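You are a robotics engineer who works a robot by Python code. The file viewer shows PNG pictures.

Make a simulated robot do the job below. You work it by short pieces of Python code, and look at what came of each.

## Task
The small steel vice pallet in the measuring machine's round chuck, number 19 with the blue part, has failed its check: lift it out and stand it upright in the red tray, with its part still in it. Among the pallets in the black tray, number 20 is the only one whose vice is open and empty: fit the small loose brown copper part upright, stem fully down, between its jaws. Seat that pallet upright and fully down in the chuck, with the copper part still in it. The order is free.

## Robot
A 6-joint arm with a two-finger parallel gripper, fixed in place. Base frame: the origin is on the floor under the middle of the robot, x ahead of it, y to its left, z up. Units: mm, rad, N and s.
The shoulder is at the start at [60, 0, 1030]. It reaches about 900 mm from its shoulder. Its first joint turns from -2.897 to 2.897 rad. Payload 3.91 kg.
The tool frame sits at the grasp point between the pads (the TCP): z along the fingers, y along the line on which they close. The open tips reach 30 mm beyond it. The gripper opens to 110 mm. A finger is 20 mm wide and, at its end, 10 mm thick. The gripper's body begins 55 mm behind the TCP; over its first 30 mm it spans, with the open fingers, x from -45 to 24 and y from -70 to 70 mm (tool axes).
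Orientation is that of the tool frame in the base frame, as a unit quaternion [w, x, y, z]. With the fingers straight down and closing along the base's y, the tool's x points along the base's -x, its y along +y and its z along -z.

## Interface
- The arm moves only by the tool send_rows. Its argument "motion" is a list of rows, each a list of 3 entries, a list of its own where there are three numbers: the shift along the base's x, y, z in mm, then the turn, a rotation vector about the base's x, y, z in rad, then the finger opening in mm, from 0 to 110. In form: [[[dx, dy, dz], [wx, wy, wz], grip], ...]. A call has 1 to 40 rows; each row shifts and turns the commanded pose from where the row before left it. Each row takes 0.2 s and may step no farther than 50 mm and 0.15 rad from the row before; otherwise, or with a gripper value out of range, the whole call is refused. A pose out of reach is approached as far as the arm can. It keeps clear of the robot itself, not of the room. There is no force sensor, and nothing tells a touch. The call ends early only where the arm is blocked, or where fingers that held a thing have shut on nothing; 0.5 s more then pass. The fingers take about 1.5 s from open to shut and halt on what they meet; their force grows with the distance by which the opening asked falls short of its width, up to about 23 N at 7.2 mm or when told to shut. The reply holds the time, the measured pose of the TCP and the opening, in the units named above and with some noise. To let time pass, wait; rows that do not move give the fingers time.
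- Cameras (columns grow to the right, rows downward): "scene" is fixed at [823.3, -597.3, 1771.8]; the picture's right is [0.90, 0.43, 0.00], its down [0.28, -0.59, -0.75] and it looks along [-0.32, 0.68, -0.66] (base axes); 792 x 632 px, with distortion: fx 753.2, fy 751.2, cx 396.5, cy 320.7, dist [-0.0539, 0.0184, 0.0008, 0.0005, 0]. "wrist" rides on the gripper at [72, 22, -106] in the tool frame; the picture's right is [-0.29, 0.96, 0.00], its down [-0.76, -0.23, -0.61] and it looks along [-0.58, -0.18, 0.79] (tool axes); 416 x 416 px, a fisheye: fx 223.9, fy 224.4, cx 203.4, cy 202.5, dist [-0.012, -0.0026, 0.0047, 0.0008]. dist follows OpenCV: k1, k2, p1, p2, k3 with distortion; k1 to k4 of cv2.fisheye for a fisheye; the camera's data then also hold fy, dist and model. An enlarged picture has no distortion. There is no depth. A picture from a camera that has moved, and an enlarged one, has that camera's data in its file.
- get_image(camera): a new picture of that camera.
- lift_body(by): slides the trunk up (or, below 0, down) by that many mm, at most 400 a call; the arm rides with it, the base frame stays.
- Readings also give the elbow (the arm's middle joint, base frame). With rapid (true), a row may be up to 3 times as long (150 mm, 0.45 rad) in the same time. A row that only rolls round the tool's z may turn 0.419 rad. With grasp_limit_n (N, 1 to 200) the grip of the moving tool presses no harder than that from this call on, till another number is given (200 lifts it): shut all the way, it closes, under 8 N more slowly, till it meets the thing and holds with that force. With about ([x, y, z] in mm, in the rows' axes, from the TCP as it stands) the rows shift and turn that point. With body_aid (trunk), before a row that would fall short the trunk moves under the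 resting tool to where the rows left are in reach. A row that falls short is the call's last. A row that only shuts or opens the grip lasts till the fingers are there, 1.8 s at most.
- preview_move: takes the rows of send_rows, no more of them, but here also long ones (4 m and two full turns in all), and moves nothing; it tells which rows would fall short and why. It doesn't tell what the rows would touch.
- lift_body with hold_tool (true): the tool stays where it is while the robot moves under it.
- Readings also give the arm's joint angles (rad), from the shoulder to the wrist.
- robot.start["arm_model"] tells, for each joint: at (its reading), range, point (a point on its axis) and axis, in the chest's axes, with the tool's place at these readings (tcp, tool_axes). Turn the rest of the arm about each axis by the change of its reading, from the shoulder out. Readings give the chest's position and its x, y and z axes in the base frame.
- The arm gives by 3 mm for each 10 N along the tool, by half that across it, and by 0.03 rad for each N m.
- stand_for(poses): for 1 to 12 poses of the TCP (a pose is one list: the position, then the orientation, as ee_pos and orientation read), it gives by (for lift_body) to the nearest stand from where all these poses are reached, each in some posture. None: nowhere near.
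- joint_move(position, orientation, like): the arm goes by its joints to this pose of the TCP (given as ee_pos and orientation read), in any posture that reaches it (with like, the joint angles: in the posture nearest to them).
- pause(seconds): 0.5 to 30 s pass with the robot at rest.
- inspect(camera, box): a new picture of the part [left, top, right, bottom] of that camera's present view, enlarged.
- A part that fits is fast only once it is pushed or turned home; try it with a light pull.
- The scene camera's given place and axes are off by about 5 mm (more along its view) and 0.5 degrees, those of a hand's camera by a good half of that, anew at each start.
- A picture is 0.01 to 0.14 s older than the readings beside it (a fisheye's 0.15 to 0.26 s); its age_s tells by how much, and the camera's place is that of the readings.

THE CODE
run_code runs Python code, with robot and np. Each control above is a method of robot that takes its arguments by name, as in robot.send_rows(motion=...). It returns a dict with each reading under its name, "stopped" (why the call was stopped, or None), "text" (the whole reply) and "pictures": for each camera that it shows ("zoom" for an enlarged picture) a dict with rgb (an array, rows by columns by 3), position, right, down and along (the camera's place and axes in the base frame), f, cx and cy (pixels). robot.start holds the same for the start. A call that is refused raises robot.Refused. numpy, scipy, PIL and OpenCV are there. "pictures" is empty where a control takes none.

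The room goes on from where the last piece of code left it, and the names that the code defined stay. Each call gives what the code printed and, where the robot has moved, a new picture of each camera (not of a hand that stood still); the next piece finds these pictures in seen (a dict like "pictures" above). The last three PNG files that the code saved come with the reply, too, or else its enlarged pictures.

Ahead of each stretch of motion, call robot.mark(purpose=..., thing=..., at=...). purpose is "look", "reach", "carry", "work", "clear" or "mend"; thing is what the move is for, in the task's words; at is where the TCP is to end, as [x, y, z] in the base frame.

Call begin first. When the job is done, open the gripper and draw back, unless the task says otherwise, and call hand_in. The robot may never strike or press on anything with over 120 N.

Request:
begin()

```text
The code runs in /workdir/runs/start0.
clock: 0.0
ee_pos: [196.8, 384.4, 1157.0]
orientation: [0.0, 0.0, 1.0, -0.001]
opening: 109.9
joint angles: [-1.229, 0.274, 0.0, 1.281, 0.0, 1.587, 1.229]
elbow: [83.2, 67.1, 1387.9]
trunk travel left (down, up): [-470.0, 120.0]
chest position: [0.2, 1.3, 1029.9]
chest axes: [[1.0, 0.0004, 0.0], [-0.0004, 1.0, -0.0012], [0.0, 0.0012, 1.0]]
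at 0 s; pictures: scene, wrist
```

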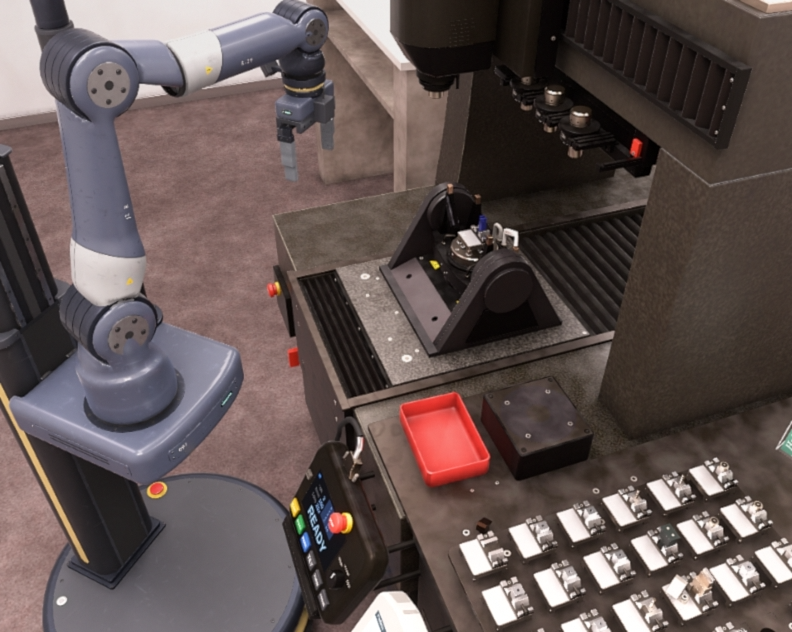

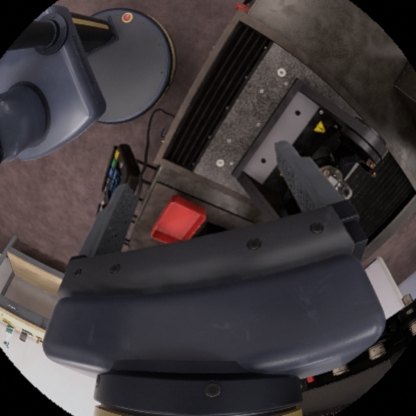

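```python
print({k:v for k,v in robot.start.items() if k not in('pictures',)})
for k,v in robot.start['pictures'].items():
    print(k,{a:b for a,b in v.items() if a!='rgb'})
z1=robot.inspect(camera='scene',box=[420,180,552,290])
z2=robot.inspect(camera='scene',box=[440,490,572,600])
z3=robot.inspect(camera='scene',box=[380,360,792,632])
print(z1['text']);print({a:b for a,b in z1['pictures']['zoom'].items() if a!='rgb'}, z1['pictures']['zoom']['rgb'].shape)
```

```text
{'stopped': None, 'text': 'clock: 0.0\nee_pos: [196.8, 384.4, 1157.0]\norientation: [0.0, 0.0, 1.0, -0.001]\nopening: 109.9\njoint angles: [-1.229, 0.274, 0.0, 1.281, 0.0, 1.587, 1.229]\nelbow: [83.2, 67.1, 1387.9]\ntrunk travel left (down, up): [-470.0, 120.0]\nchest position: [0.2, 1.3, 1029.9]\nchest axes: [[1.0, 0.0004, 0.0], [-0.0004, 1.0, -0.0012], [0.0, 0.0012, 1.0]]', 'clock': 0.0, 'ee_pos': [196.8, 384.4, 1157.0], 'orientation': [0.0, 0.0, 1.0, -0.001], 'opening': 109.9, 'joint angles': [-1.229, 0.274, 0.0, 1.281, 0.0, 1.587, 1.229], 'elbow': [83.2, 67.1, 1387.9], 'trunk travel left (down, up)': [-470.0, 120.0], 'chest position': [0.2, 1.3, 1029.9], 'chest axes': [[1.0, 0.0004, 0.0], [-0.0004, 1.0, -0.0012], [0.0, 0.0012, 1.0]], 'arm_model': {'at': [-1.22889, 0.27471, 0.0, 1.28125, 0.0, 1.58563, 1.22836], 'range': [[-2.86234, 2.86234], [-1.46608, 2.05949], [0.0, 0.0], [0.03491, 2.6529], [-2.86234, 2.86234], [-2.00713, 2.00713], [-3.00197, 3.00197]], 'point': [[60.0, -1.0, -165.5], [60.0, -1.2, 0.2], [70.0, 26.6, 105.3], [83.5, 64.2, 358.7], [119.7, 165.9, 330.4], [196.3, 381.1, 334.1], [196.3, 381.2, 264.1]], 'axis': [[0.0, 0.0012, -1.0], [-0.9421, 0.3354, 0.0004], [0.0, 0.0, 0.0], [-0.9421, 0.3354, 0.0004], [0.3353, 0.942, 0.0159], [-0.9421, 0.3354, 0.0004], [0.0, 0.0011, -1.0]], 'slides': [False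, False, False, False, False, False, False], 'tcp': [196.3, 381.4, 129.1], 'tool_axes': [[-1.0, -0.0004, 0.0], [-0.0004, 1.0, 0.0011], [0.0, 0.0011, -1.0]]}}
scene {'position': array([ 823.3, -597.3, 1771.8]), 'right': array([0.9048, 0.4258, 0.    ]), 'down': array([ 0.2796, -0.5941, -0.7542]), 'along': array([-0.3212,  0.6824, -0.6566]), 'f': 753.2, 'cx': 396.5, 'cy': 320.7, 'fy': 751.2, 'dist': array([-0.0539,  0.0184,  0.0008,  0.0005,  0.    ]), 'model': 'radial', 'age_s': 0.054}
wrist {'position': array([ 123.5,  407.4, 1264.3]), 'right': array([ 2.902e-01,  9.570e-01, -1.000e-04]), 'down': array([ 0.7601, -0.2305,  0.6075]), 'along': array([ 0.5814, -0.1763, -0.7943]), 'f': 223.9, 'cx': 203.4, 'cy': 202.5, 'fy': 224.4, 'dist': array([-0.012 , -0.0026,  0.0047,  0.0008]), 'model': 'fisheye', 'age_s': 0.185}
5.70 times; it has an f, cx and cy of its own
{'position': array([ 823.3, -597.3, 1771.8]), 'right': array([0.9048, 0.4258, 0.    ]), 'down': array([ 0.2796, -0.5941, -0.7542]), 'along': array([-0.3212,  0.6824, -0.6566]), 'f': 4293.7, 'cx': -115.9, 'cy': 807.7, 'age_s': 0.054} (632, 792, 3)
at 0 s; pictures: 002_zoom.png, 003_zoom.png, 004_zoom.png
```

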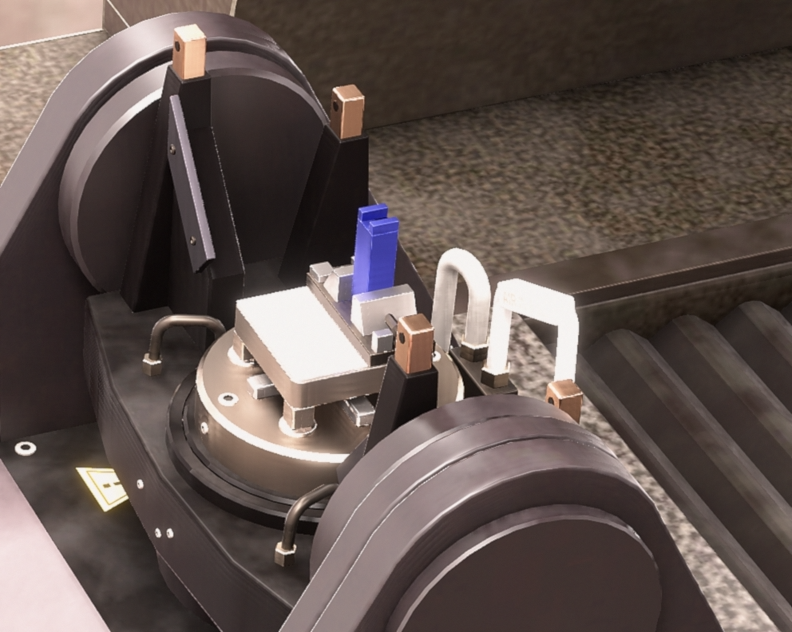

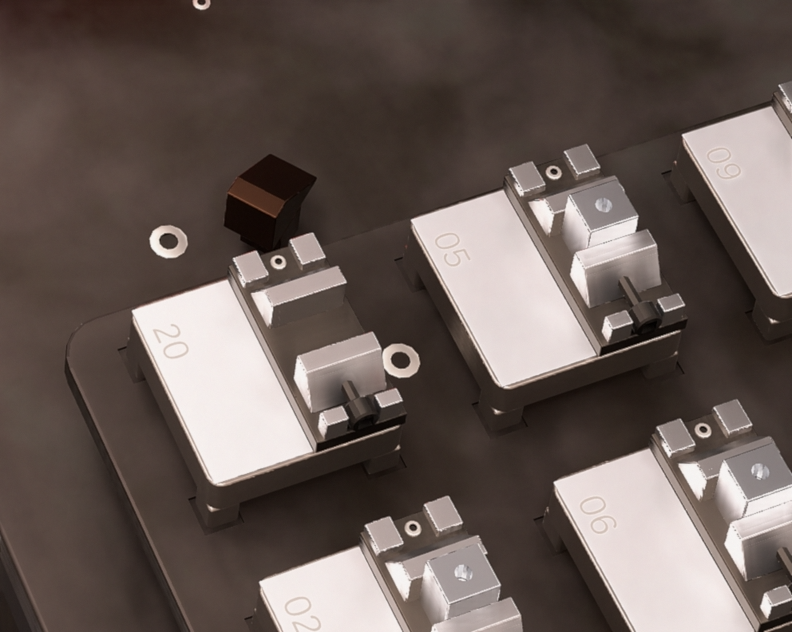

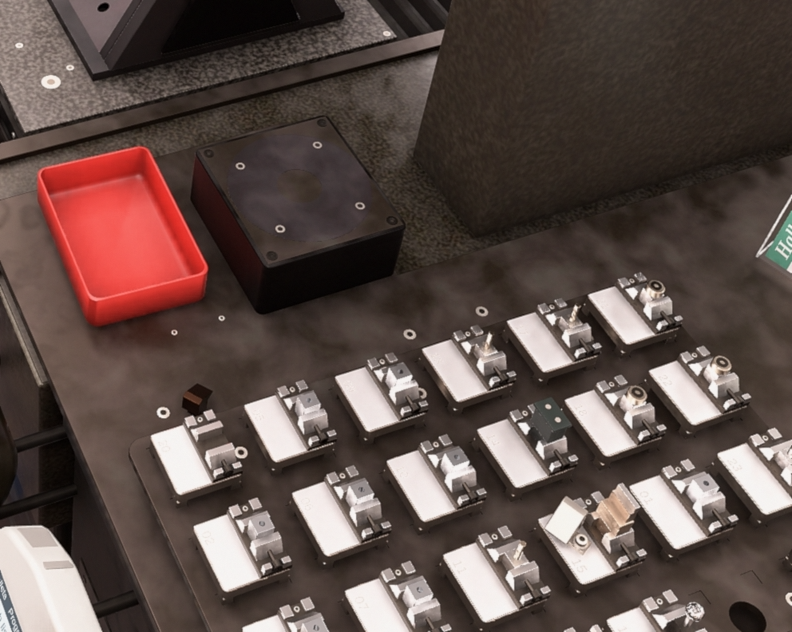

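```python
import cv2
from PIL import Image
from scipy.spatial.transform import Rotation as Rot
from scipy.optimize import least_squares
def ray(c,u,v):
    f=c['f'];fy=c.get('fy',f)
    K=np.array([[f,0,c['cx']],[0,fy,c['cy']],[0,0,1.]])
    p=np.array([[[u,v]]],float)
    m=c.get('model')
    if m=='fisheye': x,y=cv2.fisheye.undistortPoints(p,K,np.array(c['dist'],float))[0,0]
    elif m=='radial': x,y=cv2.undistortPoints(p,K,np.array(c['dist'],float))[0,0]
    else: x,y=(u-c['cx'])/f,(v-c['cy'])/fy
    d=x*np.array(c['right'])+y*np.array(c['down'])+np.array(c['along'])
    return np.array(c['position'],float),d/np.linalg.norm(d)
def proj(c,P):
    P=np.atleast_2d(np.array(P,float))
    R=np.array([c['right'],c['down'],c['along']],float)
    Q=(P-c['position'])@R.T
    f=c['f'];fy=c.get('fy',f)
    K=np.array([[f,0,c['cx']],[0,fy,c['cy']],[0,0,1.]])
    m=c.get('model')
    if m=='fisheye': return cv2.fisheye.projectPoints(Q[None],np.zeros(3),np.zeros(3),K,np.array(c['dist'],float))[0][0]
    d=np.array(c['dist'],float) if m=='radial' else np.zeros(5)
    return cv2.projectPoints(Q,np.zeros(3),np.zeros(3),K,d)[0][:,0]
def onz(c,u,v,z):
    o,d=ray(c,u,v);return o+d*(z-o[2])/d[2]
def tri(*obs):
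    A=np.zeros((3,3));b=np.zeros(3);rs=[]
    for c,u,v in obs:
        o,d=ray(c,u,v);M=np.eye(3)-np.outer(d,d);A+=M;b+=M@o;rs.append((o,M))
    p=np.linalg.solve(A,b)
    return p.round(1),[round(float(np.linalg.norm(M@(p-o))),1) for o,M in rs]
np.set_printoptions(suppress=True,precision=3,linewidth=160)
Z=lambda cam,box: robot.inspect(camera=cam,box=box)['pictures']['zoom']
s_ch=z1['pictures']['zoom'];s_20=z2['pictures']['zoom'];s_tr=z3['pictures']['zoom']
w0_ch=Z('wrist',[290,110,390,210])
w0_red=Z('wrist',[140,150,240,250])
s_red=Z('scene',[370,340,530,500])
```

```text
at 0 s; pictures: 005_zoom.png, 006_zoom.png, 007_zoom.png
```

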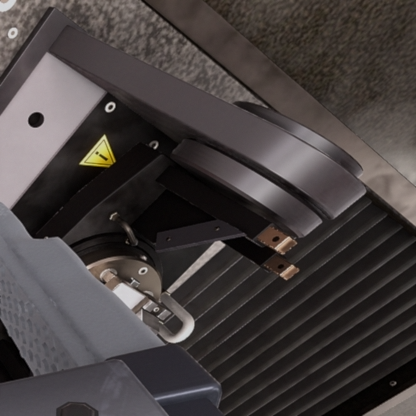

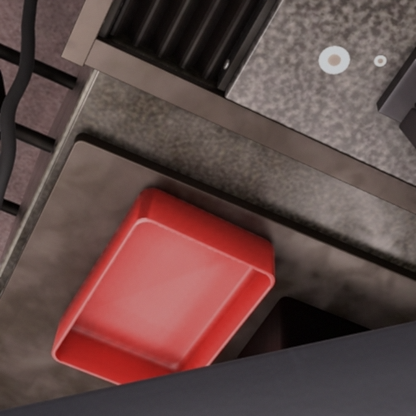

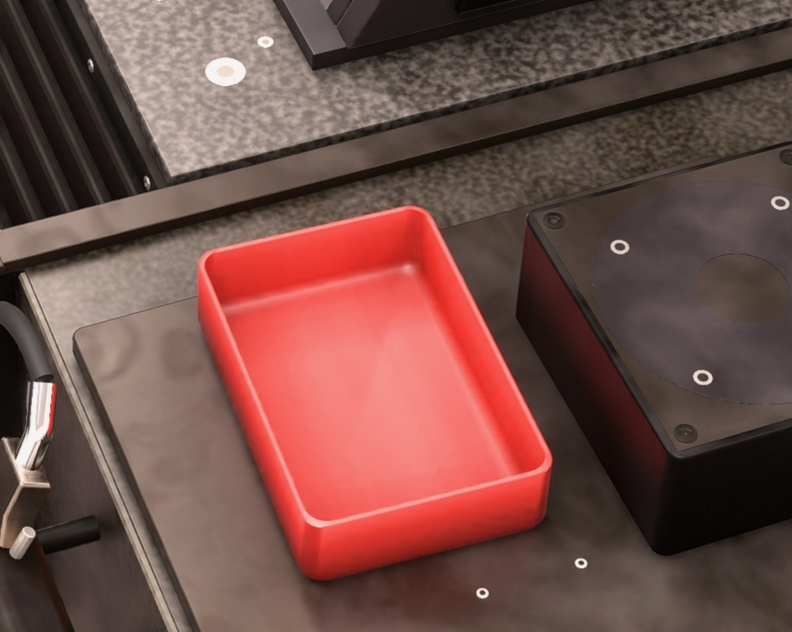

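```python
print({a:b for a,b in w0_red.items() if a!='rgb'})
print('big dot',tri((s_red,225,71),(w0_red,334,60)))
print('small dot',tri((s_red,265,42),(w0_red,380,61)))
print('red far-left rim',tri((s_red,203,255),(w0_red,138,219)))
print('red far-right rim',tri((s_red,424,208),(w0_red,273,279)))
print('red near-left rim',tri((s_red,313,524),(w0_red,54,357)))
print('table corner',tri((s_red,76,331),(w0_red,78,142)))
print('granite corner',tri((s_red,170,177),(w0_red,226,95)))
print('post1',tri((s_ch,189,32),(w0_ch,288,243)))
print('post2',tri((s_ch,348,91),(w0_ch,290,271)))
print('ring',tri((s_ch,25,448),(w0_ch,111,107)))
for z in (820,830,840,850,860,870,880,890,900):
    print(z,[onz(s_ch,u,v,z) for u,v in [(236,300),(299,382),(368,366),(306,284)]])
```

```text
{'position': array([ 123.5,  407.4, 1264.3]), 'right': array([ 0.29 ,  0.957, -0.   ]), 'down': array([ 0.76 , -0.231,  0.608]), 'along': array([ 0.581, -0.176, -0.794]), 'f': 891.2, 'cx': 265.2, 'cy': 218.4, 'age_s': 0.185}
big dot (array([389.7, 372. , 750.8]), [0.7, 0.7])
small dot (array([399. , 400. , 750.5]), [0.7, 0.7])
red far-left rim (array([446.5, 220.9, 790.7]), [0.6, 0.6])
red far-right rim (array([525. , 291.7, 789. ]), [0.3, 0.3])
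red near-left rim (array([550.8, 108.4, 788.7]), [1.5, 1.5])
table corner (array([399.3, 189.5, 749.8]), [1.1, 1.1])
granite corner (array([395.2, 297.2, 747.7]), [0.9, 0.9])
post1 (array([349.3, 665.5, 969.3]), [1.0, 1.0])
post2 (array([398.9, 700.9, 937.6]), [1.4, 1.4])
ring (array([300.1, 642.5, 785.9]), [0.1, 0.1])
820 [array([353.447, 723.74 , 820.   ]), array([395.531, 682.696, 820.   ]), array([415.644, 703.796, 820.   ]), array([374.218, 745.75 , 820.   ])]
830 [array([358.383, 709.86 , 830.   ]), array([400.026, 669.248, 830.   ]), array([419.927, 690.126, 830.   ]), array([378.936, 731.639, 830.   ])]
840 [array([363.32 , 695.981, 840.   ]), array([404.52, 655.8 , 840.  ]), array([424.21 , 676.457, 840.   ]), array([383.655, 717.528, 840.   ])]
850 [array([368.256, 682.102, 850.   ]), array([409.014, 642.352, 850.   ]), array([428.493, 662.787, 850.   ]), array([388.373, 703.418, 850.   ])]
860 [array([373.193, 668.222, 860.   ]), array([413.508, 628.903, 860.   ]), array([432.776, 649.117, 860.   ]), array([393.091, 689.307, 860.   ])]
870 [array([378.129, 654.343, 870.   ]), array([418.003, 615.455, 870.   ]), array([437.059, 635.447, 870.   ]), array([397.809, 675.197, 870.   ])]
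880 [array([383.066, 640.463, 880.   ]), array([422.497, 602.007, 880.   ]), array([441.342, 621.777, 880.   ]), array([402.528, 661.086, 880.   ])]
890 [array([388.002, 626.584, 890.   ]), array([426.991, 588.559, 890.   ]), array([445.625, 608.107, 890.   ]), array([407.246, 646.975, 890.   ])]
900 [array([392.938, 612.705, 900.   ]), array([431.486, 575.111, 900.   ]), array([449.908, 594.437, 900.   ]), array([411.964, 632.865, 900.   ])]
at 0 s; pictures: none, as the robot has not moved
```

```python
def up(c,box,k,name,gamma=1.0,grid=0):
    im=Image.fromarray(c['rgb']).crop(box).resize(((box[2]-box[0])*k,(box[3]-box[1])*k),Image.BICUBIC)
    a=(255*(np.asarray(im)/255.)**gamma).astype(np.uint8).copy()
    if grid:
        for x in range((box[0]//grid+1)*grid,box[2],grid):
            X=int((x-box[0]+.5)*k);cv2.line(a,(X,0),(X,8),(0,255,0),1);cv2.putText(a,str(x),(X-12,20),0,.4,(0,255,0))
        for y in range((box[1]//grid+1)*grid,box[3],grid):
            Y=int((y-box[1]+.5)*k);cv2.line(a,(0,Y),(8,Y),(0,255,0),1);cv2.putText(a,str(y),(10,Y+4),0,.4,(0,255,0))
    Image.fromarray(a).save(name)
for z in (765,770,775,780,785):
    print(z,[onz(s_20,u,v,z) for u,v in [(130,310),(210,488),(314,453),(229,279),(409,218),(499,391),(597,356)]])
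for z in (750,755,760,770,780):
    print(z,[onz(s_20,u,v,z) for u,v in [(271,154),(316,177),(284,201),(239,178),(226,194),(275,220),(263,252),(224,224)]])
up(s_20,(190,130,370,300),5,'a.png',0.5,20)
up(s_20,(100,220,440,540),3,'b.png',0.7,20)
up(s_ch,(180,190,480,490),3,'c.png',1.0,20)
```

```text
765 [array([638.591,  19.426, 765.   ]), array([676.735, -20.573, 765.   ]), array([697.791,   0.411, 765.   ]), array([659.346,  39.714, 765.   ]), array([697.285,  78.661, 765.   ]), array([735.992,  38.385, 765.   ]), array([756.422,  59.507, 765.   ])]
770 [array([639.508,  16.363, 770.   ]), array([677.463, -23.438, 770.   ]), array([698.414,  -2.558, 770.   ]), array([660.16 ,  36.551, 770.   ]), array([697.911,  75.304, 770.   ]), array([736.425,  35.228, 770.   ]), array([756.754,  56.245, 770.   ])]
775 [array([640.425,  13.301, 775.   ]), array([678.191, -26.302, 775.   ]), array([699.037,  -5.526, 775.   ]), array([660.975,  33.387, 775.   ]), array([698.537,  71.947, 775.   ]), array([736.859,  32.071, 775.   ]), array([757.086,  52.983, 775.   ])]
780 [array([641.343,  10.238, 780.   ]), array([678.919, -29.166, 780.   ]), array([699.661,  -8.494, 780.   ]), array([661.789,  30.224, 780.   ]), array([699.162,  68.59 , 780.   ]), array([737.293,  28.914, 780.   ]), array([757.418,  49.721, 780.   ])]
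785 [array([642.26 ,   7.175, 785.   ]), array([679.647, -32.03 , 785.   ]), array([700.284, -11.463, 785.   ]), array([662.603,  27.06 , 785.   ]), array([699.788,  65.233, 785.   ]), array([737.726,  25.757, 785.   ]), array([757.75 ,  46.459, 785.   ])]
750 [array([653.434,  92.024, 750.   ]), array([667.479,  90.282, 750.   ]), array([662.037,  79.09 , 750.   ]), array([648.035,  80.77 , 750.   ]), array([646.575,  74.322, 750.   ]), array([661.878,  72.243, 750.   ]), array([662.404,  61.203, 750.   ]), array([649.492,  64.995, 750.   ])]
755 [array([654.265,  88.651, 755.   ]), array([668.242,  86.917, 755.   ]), array([662.826,  75.78 , 755.   ]), array([648.893,  77.452, 755.   ]), array([647.44 ,  71.036, 755.   ]), array([662.668,  68.967, 755.   ]), array([663.192,  57.981, 755.   ]), array([650.343,  61.754, 755.   ])]
760 [array([655.096,  85.278, 760.   ]), array([669.004,  83.553, 760.   ]), array([663.615,  72.47 , 760.   ]), array([649.75 ,  74.134, 760.   ]), array([648.305,  67.749, 760.   ]), array([663.458,  65.69 , 760.   ]), array([663.979,  54.759, 760.   ]), array([651.193,  58.513, 760.   ])]
770 [array([656.759,  78.532, 770.   ]), array([670.529,  76.824, 770.   ]), array([665.193,  65.851, 770.   ]), array([651.466,  67.498, 770.   ]), array([650.034,  61.176, 770.   ]), array([665.038,  59.138, 770.   ]), array([665.553,  48.314, 770.   ]), array([652.894,  52.032, 770.   ])]
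780 [array([658.421,  71.785, 780.   ]), array([672.054,  70.094, 780.   ]), array([666.771,  59.231, 780.   ]), array([653.181,  60.862, 780.   ]), array([651.764,  54.603, 780.   ]), array([666.618,  52.585, 780.   ]), array([667.128,  41.87 , 780.   ]), array([654.595,  45.55 , 780.   ])]
at 0 s; pictures: a.png, b.png, c.png
```

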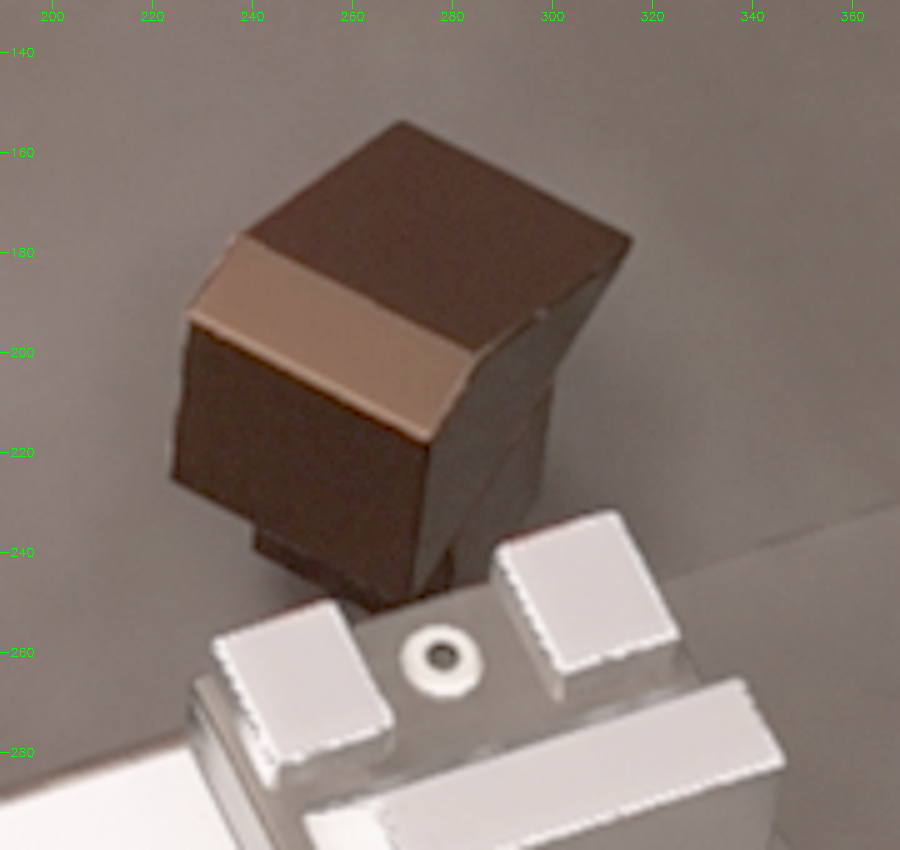

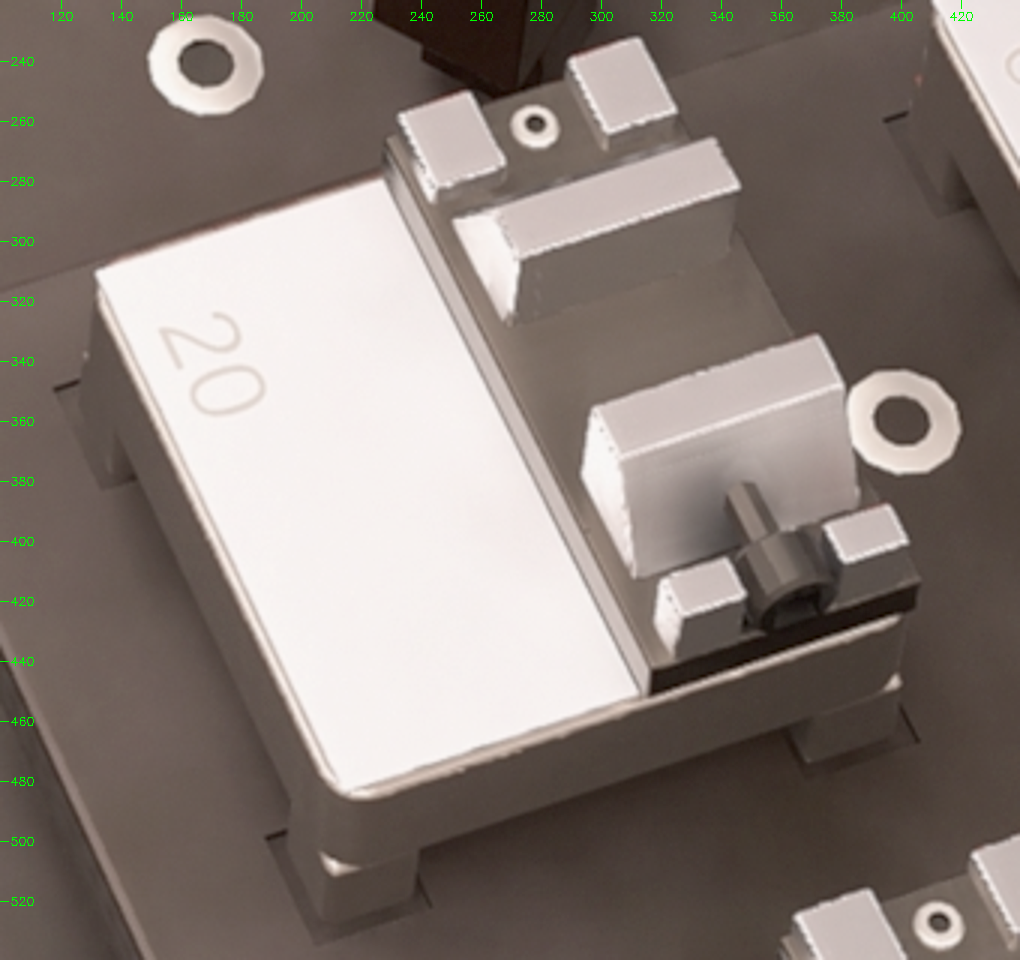

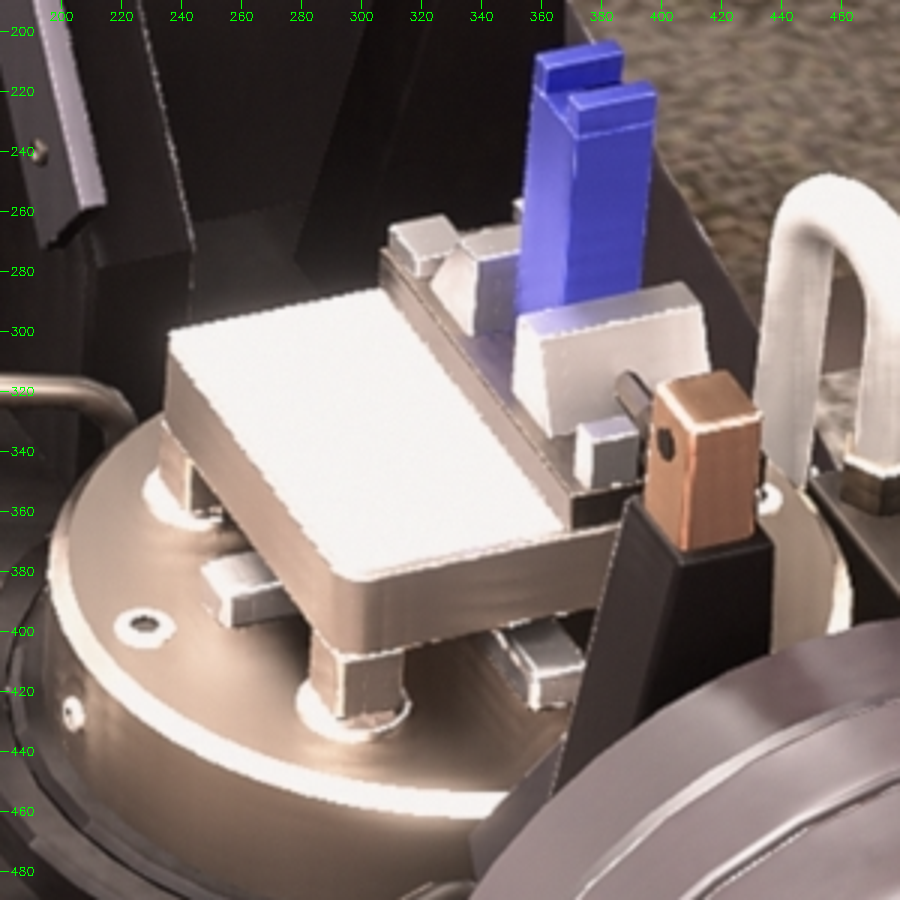

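```python
s_hand=Z('scene',[215,40,395,190])
s_ram=Z('scene',[380,0,680,240])
w0=robot.get_image(camera='wrist')['pictures']['wrist']
s0=robot.get_image(camera='scene')['pictures']['scene']
Image.fromarray(s_hand['rgb']).save('a.png')
up(s_ram,(0,0,792,632),1,'b.png',0.6,50)
up(w0,(0,0,416,416),3,'c.png',0.6,20)
```

```text
at 0 s; pictures: a.png, b.png, c.png
```

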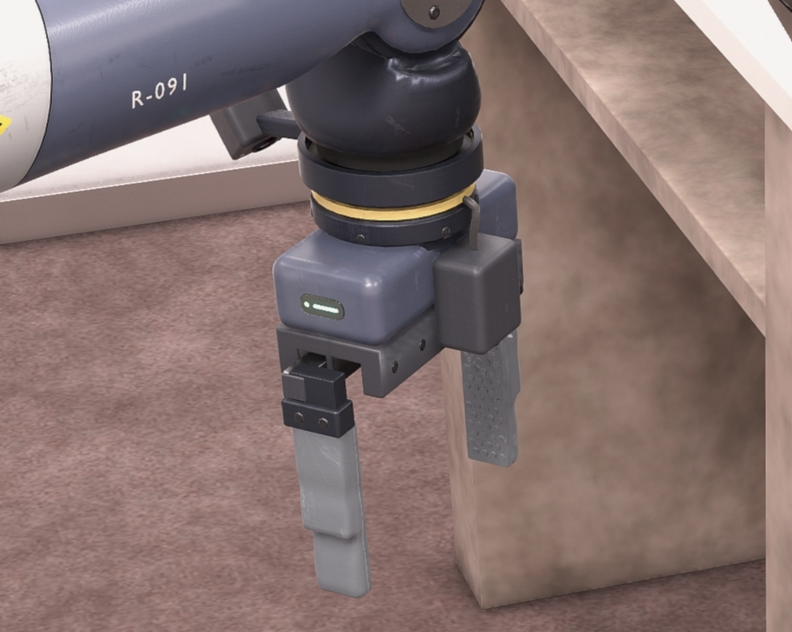

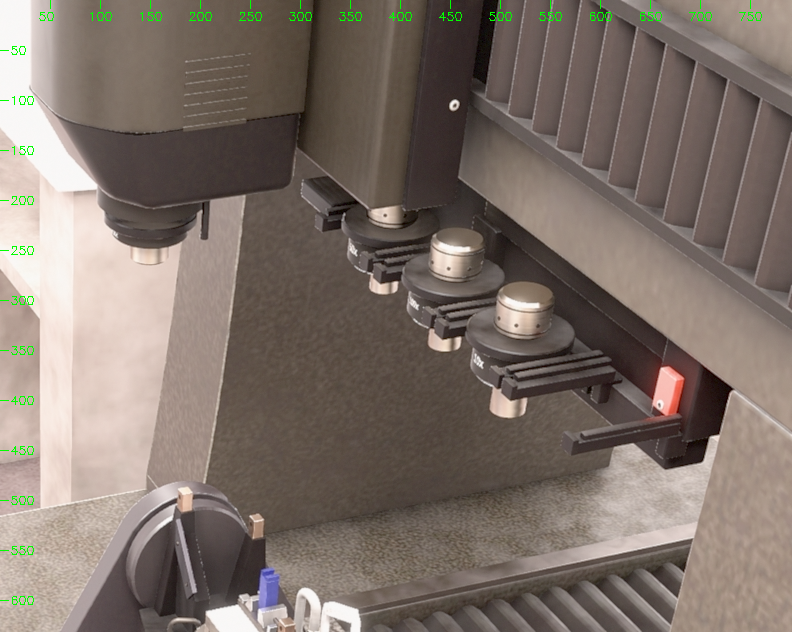

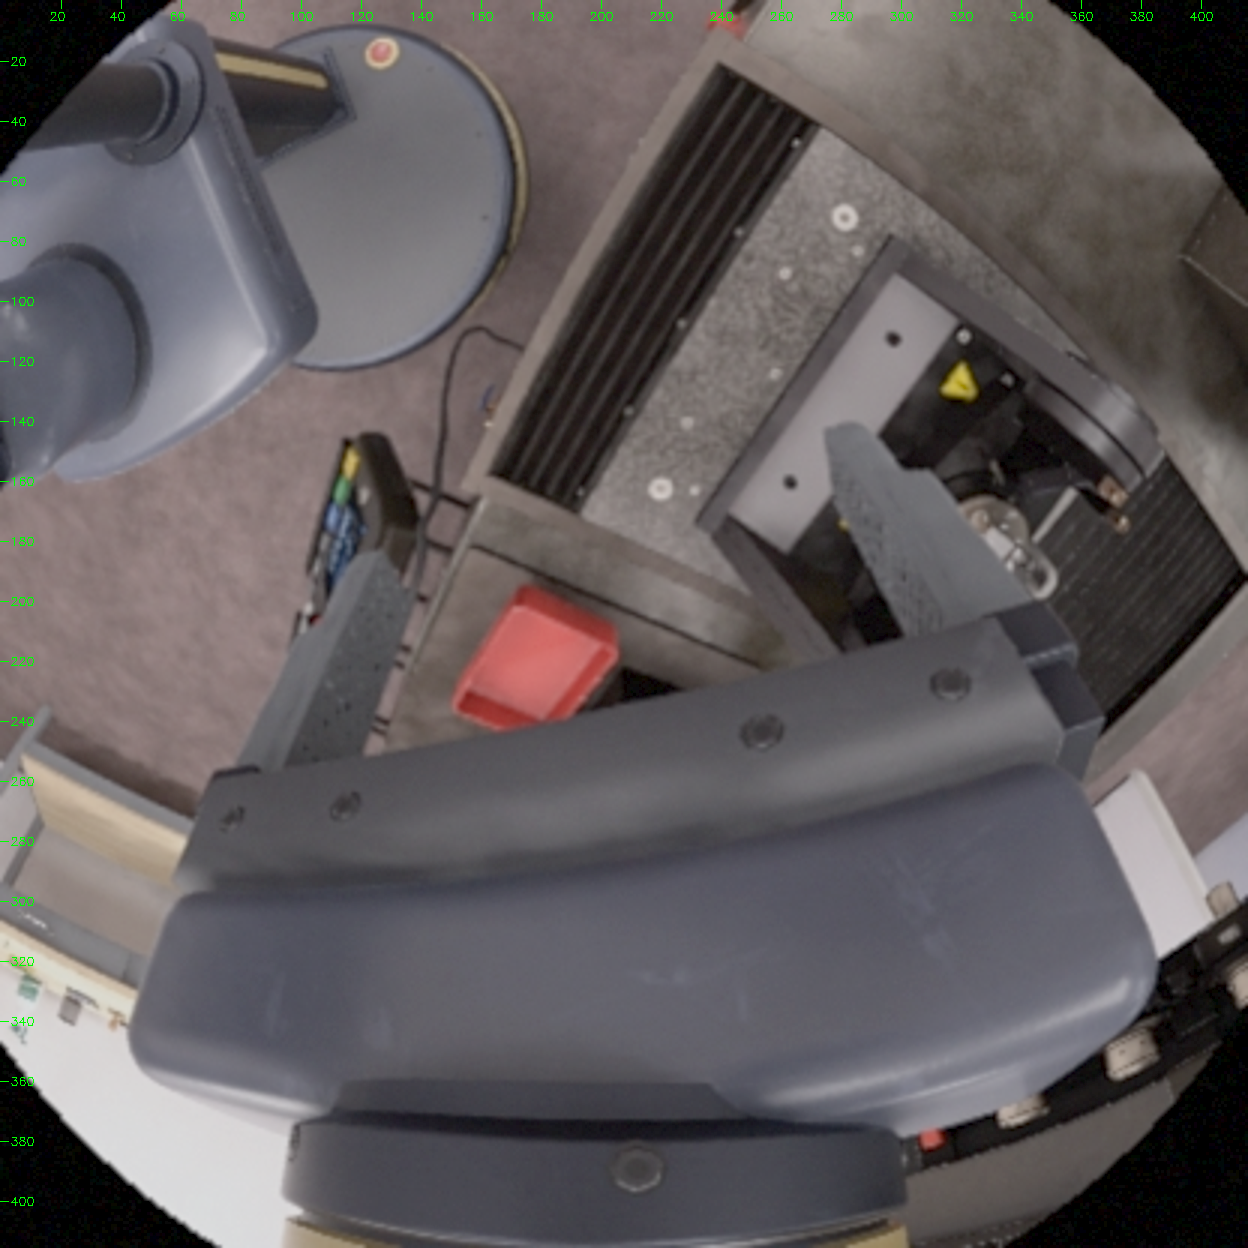

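```python
th=np.radians(45.0)
U=np.array([np.cos(th),np.sin(th),0]);V=np.array([-np.sin(th),np.cos(th),0]);W=np.array([0,0,1.])
def uv(p): p=np.array(p,float);return np.array([p@U,p@V,p[2]]).round(1)
def xy(u,v,z): return u*U+v*V+z*W
print('red thing',uv(tri((s_ram,668,392),(w0,310,379))[0]),tri((s_ram,668,392),(w0,310,379))[1])
print('obj3 top',uv(tri((s_ram,525,310),(w0,340,369))[0]),tri((s_ram,525,310),(w0,340,369))[1])
print('obj2 top',uv(tri((s_ram,456,255),(w0,376,351))[0]),tri((s_ram,456,255),(w0,376,351))[1])
print('obj3 top b',uv(tri((s_ram,525,310),(w0,376,351))[0]),tri((s_ram,525,310),(w0,376,351))[1])
print('col base',uv(tri((s_ram,147,488),(w0,394,85))[0]),tri((s_ram,147,488),(w0,394,85))[1])
for z in (1100,1150,1200,1220,1250,1300):
    print(z,'lens',uv(onz(s_ram,150,258,z)),'head',uv(onz(s_ram,29,88,z+80)),uv(onz(s_ram,110,130,z+80)),uv(onz(s_ram,298,113,z+80)))
print('post1',uv([349.3,665.5,969.3]),'post3',uv(onz(s_ch,414,322,969.3)))
print('post2',uv([398.9,700.9,937.6]),'post4',uv(onz(s_ch,565,389,937.6)))
print('dots',uv(tri((s0,365,276),(w0,281,72))[0]),uv([389.7,372,750.8]))
print('holes',uv(tri((s0,411,279),(w0,297,112.5))[0]),uv(tri((s0,435,319),(w0,263,160))[0]))
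for z in (865,870,875,880,885,890):
    print(z,[uv(onz(s_ch,u,v,z)) for u,v in [(236,300),(295,385),(368,366),(306,284)]])
print('plate corner',tri((s_ch,236,300),(w0_ch,121,283)))
up(w0_ch,(60,220,220,370),6,'a.png',0.8,20)
s_e=Z('scene',[660,527,792,632])
up(s_e,(0,0,792,632),1,'b.png',0.6,50)
```

```text
red thing [ 849.4 -161.6 1227.1] [1.1, 1.1]
obj3 top [ 814.9  -54.8 1233.4] [1.0, 1.0]
obj2 top [ 814.2   30.7 1231.5] [2.3, 2.3]
obj3 top b [ 857.2    7.1 1214. ] [13.0, 13.0]
col base [767.8 428.6 840. ] [8.5, 8.5]
1100 lens [ 741.9  367.6 1100. ] head [ 702.   547.5 1180. ] [ 732.5  437.6 1180. ] [ 890.8  419.6 1180. ]
1150 lens [ 698.5  265.5 1150. ] head [ 656.2  416.4 1230. ] [ 684.1  315.8 1230. ] [ 829.   299.3 1230. ]
1200 lens [ 655.2  163.4 1200. ] head [ 610.4  285.2 1280. ] [ 635.7  193.9 1280. ] [ 767.3  179.  1280. ]
1220 lens [ 637.9  122.5 1220. ] head [ 592.1  232.8 1300. ] [ 616.4  145.2 1300. ] [ 742.6  130.8 1300. ]
1250 lens [ 611.9   61.2 1250. ] head [ 564.6  154.1 1330. ] [ 587.4   72.1 1330. ] [ 705.5   58.7 1330. ]
1300 lens [ 568.6  -40.9 1300. ] head [ 518.8   23.  1380. ] [ 539.   -49.8 1380. ] [ 643.7  -61.7 1380. ]
post1 [717.6 223.6 969.3] post3 [717.   31.8 969.3]
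post2 [777.7 213.5 937.6] post4 [769.7  20.2 937.6]
dots [540.9 262.6 752.5] [538.6 -12.5 750.8]
holes [627.  204.  763.7] [623.5  55.9 770.2]
865 [array([733.2, 202. , 865. ]), array([731.8, 144.7, 865. ]), array([761.7, 146.6, 865. ]), array([762.1, 202.8, 865. ])]
870 [array([730.1, 195.3, 870. ]), array([728.7, 138.4, 870. ]), array([758.4, 140.3, 870. ]), array([758.7, 196.1, 870. ])]
875 [array([726.9, 188.7, 875. ]), array([725.5, 132.1, 875. ]), array([755.1, 133.9, 875. ]), array([755.4, 189.5, 875. ])]
880 [array([723.7, 182. , 880. ]), array([722.3, 125.7, 880. ]), array([751.7, 127.6, 880. ]), array([752.1, 182.8, 880. ])]
885 [array([720.6, 175.4, 885. ]), array([719.2, 119.4, 885. ]), array([748.4, 121.2, 885. ]), array([748.8, 176.2, 885. ])]
890 [array([717.4, 168.7, 890. ]), array([716. , 113.1, 890. ]), array([745.1, 114.9, 890. ]), array([745.4, 169.5, 890. ])]
plate corner (array([396.6, 600.8, 907.6]), [0.9, 0.9])
at 0 s; pictures: a.png, b.png
```

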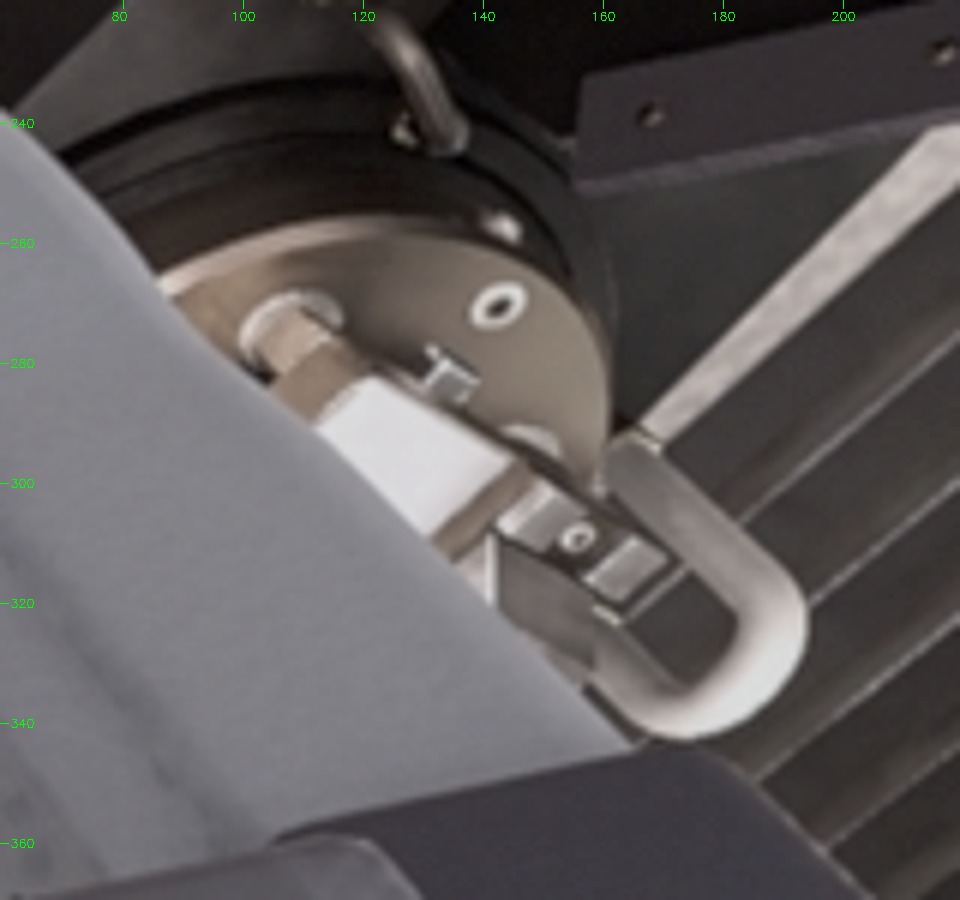

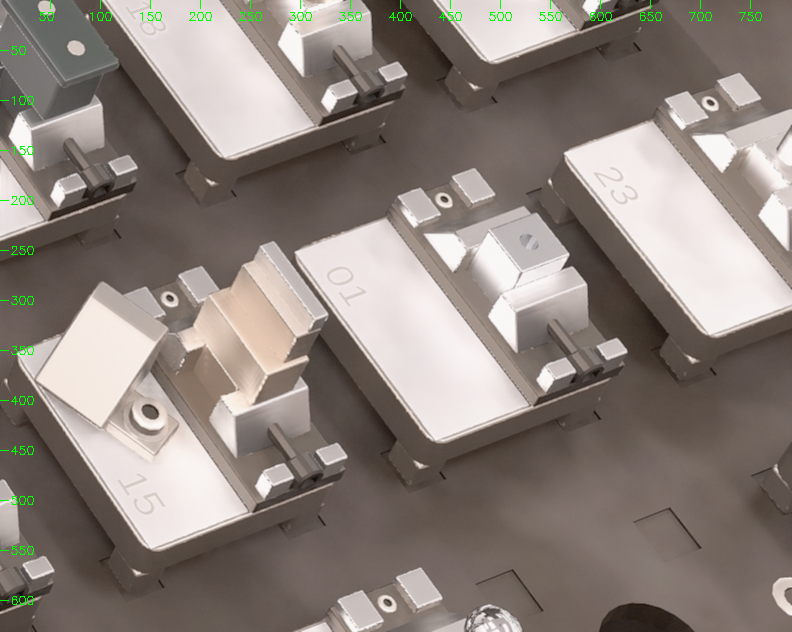

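```python
for i in range(5):
    r=robot.get_image(camera='wrist');print({k:v for k,v in r.items() if k not in('pictures','text')},r['pictures']['wrist']['position'],r['pictures']['wrist']['along'])
print(r['text'])
for z in (900,903,906,909):
    print(z,[uv(onz(s_ch,u,v,z)) for u,v in [(236,300),(295,385),(368,366),(306,285.5)]])
print(tri((s_ch,306,285.5),(w0_ch,144,295)),tri((s_ch,309,266),(w0_ch,150,300)))
print('pipe top',uv(tri((s_ch,458,252),(w0_ch,186,335))[0]),tri((s_ch,458,252),(w0_ch,186,335))[1])
def onu(c,u,v,u0):
    o,d=ray(c,u,v);return o+d*(u0-o@U)/(d@U)
print('col',uv(onz(s0,600,400,750)),uv(onz(s0,628,438,750)))
for u0 in (850,870,890):
    p=uv(onu(s_ram,460,195,u0));print(u0,'carriage',p)
    o,d=ray(s_ram,370,208);q=uv(o+d*(p[1]-o@V)/(d@V));print('  front',q,' head side',uv(onu(s_ram,298,145,q[0])),uv(onu(s_ram,292,185,q[0])))
def Rtool(yaw,tilt):
    y=np.radians(yaw);t=np.radians(tilt)
    u=np.array([np.cos(y),np.sin(y),0]);v=np.array([-np.sin(y),np.cos(y),0])
    z=np.sin(t)*u-np.cos(t)*W
    return Rot.from_matrix(np.array([np.cross(v,z),v,z]).T)
def quat(R): q=R.as_quat();return [q[3],q[0],q[1],q[2]]
def fromq(q): return Rot.from_quat([q[1],q[2],q[3],q[0]])
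Rg=Rtool(44.5,18)
print(robot.stand_for(poses=[list(xy(718,120,925))+quat(Rg),list(xy(700,120,1010))+quat(Rg),list(xy(515,-236,790))+quat(Rg),list(xy(478,-470,790))+quat(Rg)])['text'])
```

```text
{'stopped': None, 'taken': ''} [ 123.5  407.4 1264.3] [ 0.581 -0.176 -0.794]
{'stopped': None, 'taken': ''} [ 123.5  407.4 1264.3] [ 0.581 -0.176 -0.794]
{'stopped': None, 'taken': ''} [ 123.5  407.4 1264.3] [ 0.581 -0.176 -0.794]
{'stopped': None, 'taken': ''} [ 123.5  407.4 1264.3] [ 0.581 -0.176 -0.794]
{'stopped': None, 'taken': ''} [ 123.5  407.4 1264.3] [ 0.581 -0.176 -0.794]
taken
900 [array([711.1, 155.4, 900. ]), array([709.7, 100.4, 900. ]), array([738.5, 102.2, 900. ]), array([738.4, 155.3, 900. ])]
903 [array([709.2, 151.4, 903. ]), array([707.8,  96.6, 903. ]), array([736.5,  98.4, 903. ]), array([736.4, 151.3, 903. ])]
906 [array([707.3, 147.4, 906. ]), array([705.9,  92.8, 906. ]), array([734.5,  94.6, 906. ]), array([734.4, 147.3, 906. ])]
909 [array([705.4, 143.4, 909. ]), array([704.,  89., 909.]), array([732.5,  90.8, 909. ]), array([732.4, 143.4, 909. ])]
(array([415.3, 620.7, 906.5]), [1.3, 1.3]) (array([415.5, 621.4, 914.3]), [1.5, 1.5])
pipe top [787.8 136.4 914.5] [0.6, 0.6]
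col [ 835.5 -238.2  750. ] [ 833.9 -334.7  750. ]
850 carriage [ 850.    93.3 1244.5]
  front [ 782.5   93.3 1245.1]  head side [ 782.5  204.5 1246.6] [ 782.5  208.5 1216.2]
870 carriage [ 870.   125.1 1229.2]
  front [ 800.5  125.1 1229.9]  head side [ 800.5  239.5 1231.4] [ 800.5  243.6 1200.2]
890 carriage [ 890.   156.9 1213.9]
  front [ 818.6  156.9 1214.6]  head side [ 818.6  274.6 1216.2] [ 818.6  278.8 1184. ]
by: 0.0
at 0 s; pictures: scene, wrist
```

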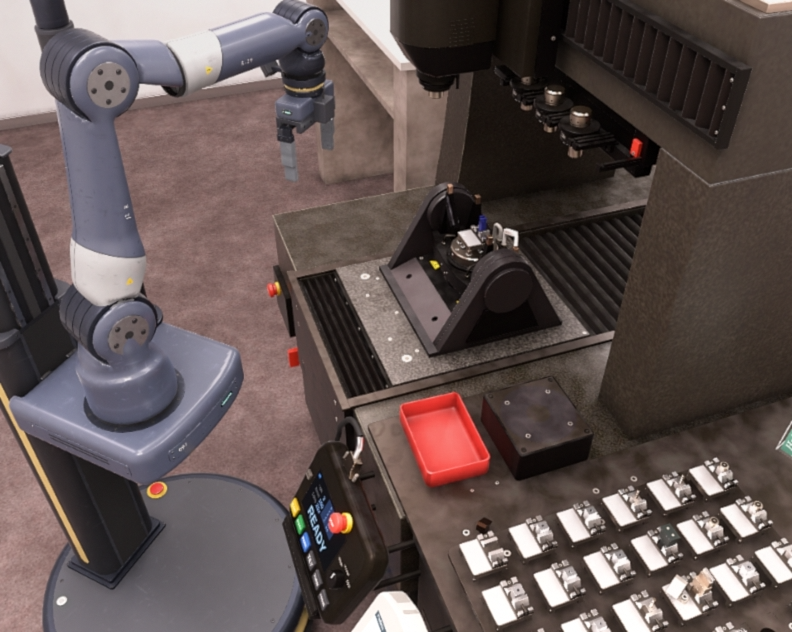

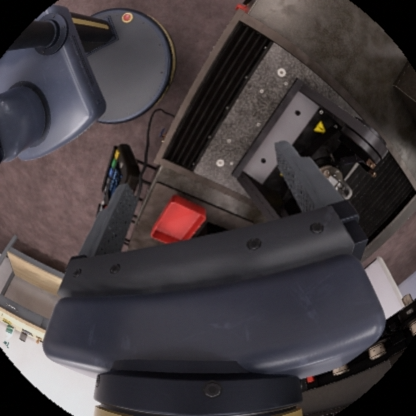

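```python
from scipy.interpolate import make_interp_spline
from scipy.special import comb
cmd={'p':np.array(robot.start['ee_pos'],float),'R':fromq([0,0,1,0]),'g':110.}
LOG=[]
def plan(p,R=None,g=None,ctrl=(),speed=200.,wspeed=0.5,n=None,ease=True,rwin=(0,1),gwin=(0,1)):
    "Bezier path from the commanded pose through control points to p"
    R=cmd['R'] if R is None else R; g=cmd['g'] if g is None else g
    P=np.array([cmd['p'],*ctrl,p],float);m=len(P)-1
    t=np.linspace(0,1,400);B=sum(comb(m,i)*(t**i*(1-t)**(m-i))[:,None]*P[i] for i in range(m+1))
    s=np.r_[0,np.cumsum(np.linalg.norm(np.diff(B,axis=0),axis=1))];L=s[-1]
    rv=(R*cmd['R'].inv()).as_rotvec()
    if n is None: n=int(np.ceil(max(L/speed,np.linalg.norm(rv)/wspeed/(rwin[1]-rwin[0]))/0.2))+2
    w=np.ones(n)
    if ease and n>=4: w[0]=w[-1]=.35;w[1]=w[-2]=.75
    fr=np.cumsum(w)/w.sum();rows=[];pp=cmd['p'];rp=0;pts=[]
    for f in fr:
        q=np.array([np.interp(f*L,s,B[:,k]) for k in range(3)]) if L>1e-9 else pp
        rf=np.clip((f-rwin[0])/(rwin[1]-rwin[0]),0,1);gf=np.clip((f-gwin[0])/(gwin[1]-gwin[0]),0,1)
        rows.append([[float(x) for x in q-pp],[float(x) for x in rv*(rf-rp)],float(cmd['g']+(g-cmd['g'])*gf)]);pp=q;rp=rf;pts.append(q)
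    return rows,{'p':np.array(p,float),'R':R,'g':g},np.array(pts)
def report(r):
    Rm=fromq(r['orientation'])
    print('t',r['clock'],'stopped',r['stopped'],'uv',uv(r['ee_pos']),'err',(np.array(r['ee_pos'])-cmd['p']).round(1),'rot err deg',np.degrees((Rm*cmd['R'].inv()).as_rotvec()).round(2),'open',r['opening'],'q',r['joint angles'],'chest',r['chest position'])
def go(*a,kw={},**k):
    rows,new,_=plan(*a,**k)
    r=robot.send_rows(motion=rows,**kw);cmd.update(new);LOG.append(r);report(r);return r
rows,_,_=plan(xy(645,122,1035),Rg,80,speed=200)
print(robot.preview_move(motion=rows)['text'])
robot.mark(purpose='reach',thing='vice pallet 19 with the blue part',at=[float(x) for x in xy(718.7,120,926)])
r=go(xy(645,122,1035),Rg,80,speed=200)
print(r['text'])
```

```text
every row is in reach
t 3.5 stopped None uv [ 643.3  124.  1036.1] err [-2.6  0.1  1.1] rot err deg [-0.06 -0.18 -0.13] open 80.8 q [-1.084, 0.775, 0.0, 0.944, -0.106, 1.124, 0.34] chest [0.6, 1.8, 1029.9]
clock: 3.5
ee_pos: [367.2, 542.5, 1036.1]
orientation: [0.146, -0.373, 0.914, 0.058]
opening: 80.8
joint angles: [-1.084, 0.775, 0.0, 0.944, -0.106, 1.124, 0.34]
elbow: [168.6, 208.4, 1311.5]
joints allow a turn about the tool's z of: [2.618, -3.316]
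trunk travel left (down, up): [-470.0, 120.0]
chest position: [0.6, 1.8, 1029.9]
chest axes: [[1.0, 0.0, -0.0004], [0.0, 1.0, -0.0017], [0.0004, 0.0017, 1.0]]
at 3 s; pictures: scene, wrist
```

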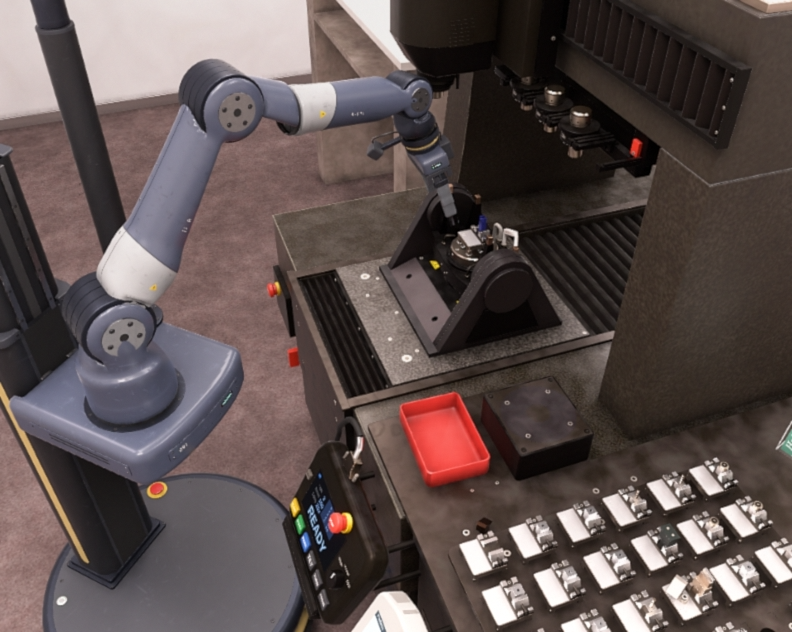

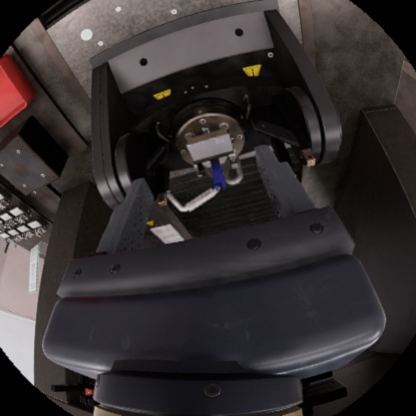

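```python
w1=seen['wrist'];r1=r
w1_ch=Z('wrist',[168,112,253,197])
w1_w=Z('wrist',[120,40,330,250])
s1_h=Z('scene',[370,130,520,250])
up(w1_ch,(0,0,416,416),3,'a.png',0.8,20)
up(w1_w,(0,0,416,416),2,'b.png',0.7,20)
up(s1_h,(0,0,792,632),1,'c.png',0.8,50)
print({a:b for a,b in w1_ch.items() if a!='rgb'})
```

```text
{'position': array([ 279.5,  487.2, 1114.9]), 'right': array([-0.474,  0.876,  0.086]), 'down': array([0.541, 0.212, 0.813]), 'along': array([ 0.695,  0.432, -0.575]), 'f': 1011.1, 'cx': 172.1, 'cy': 440.5, 'age_s': 0.186}
at 3 s; pictures: a.png, b.png, c.png
```

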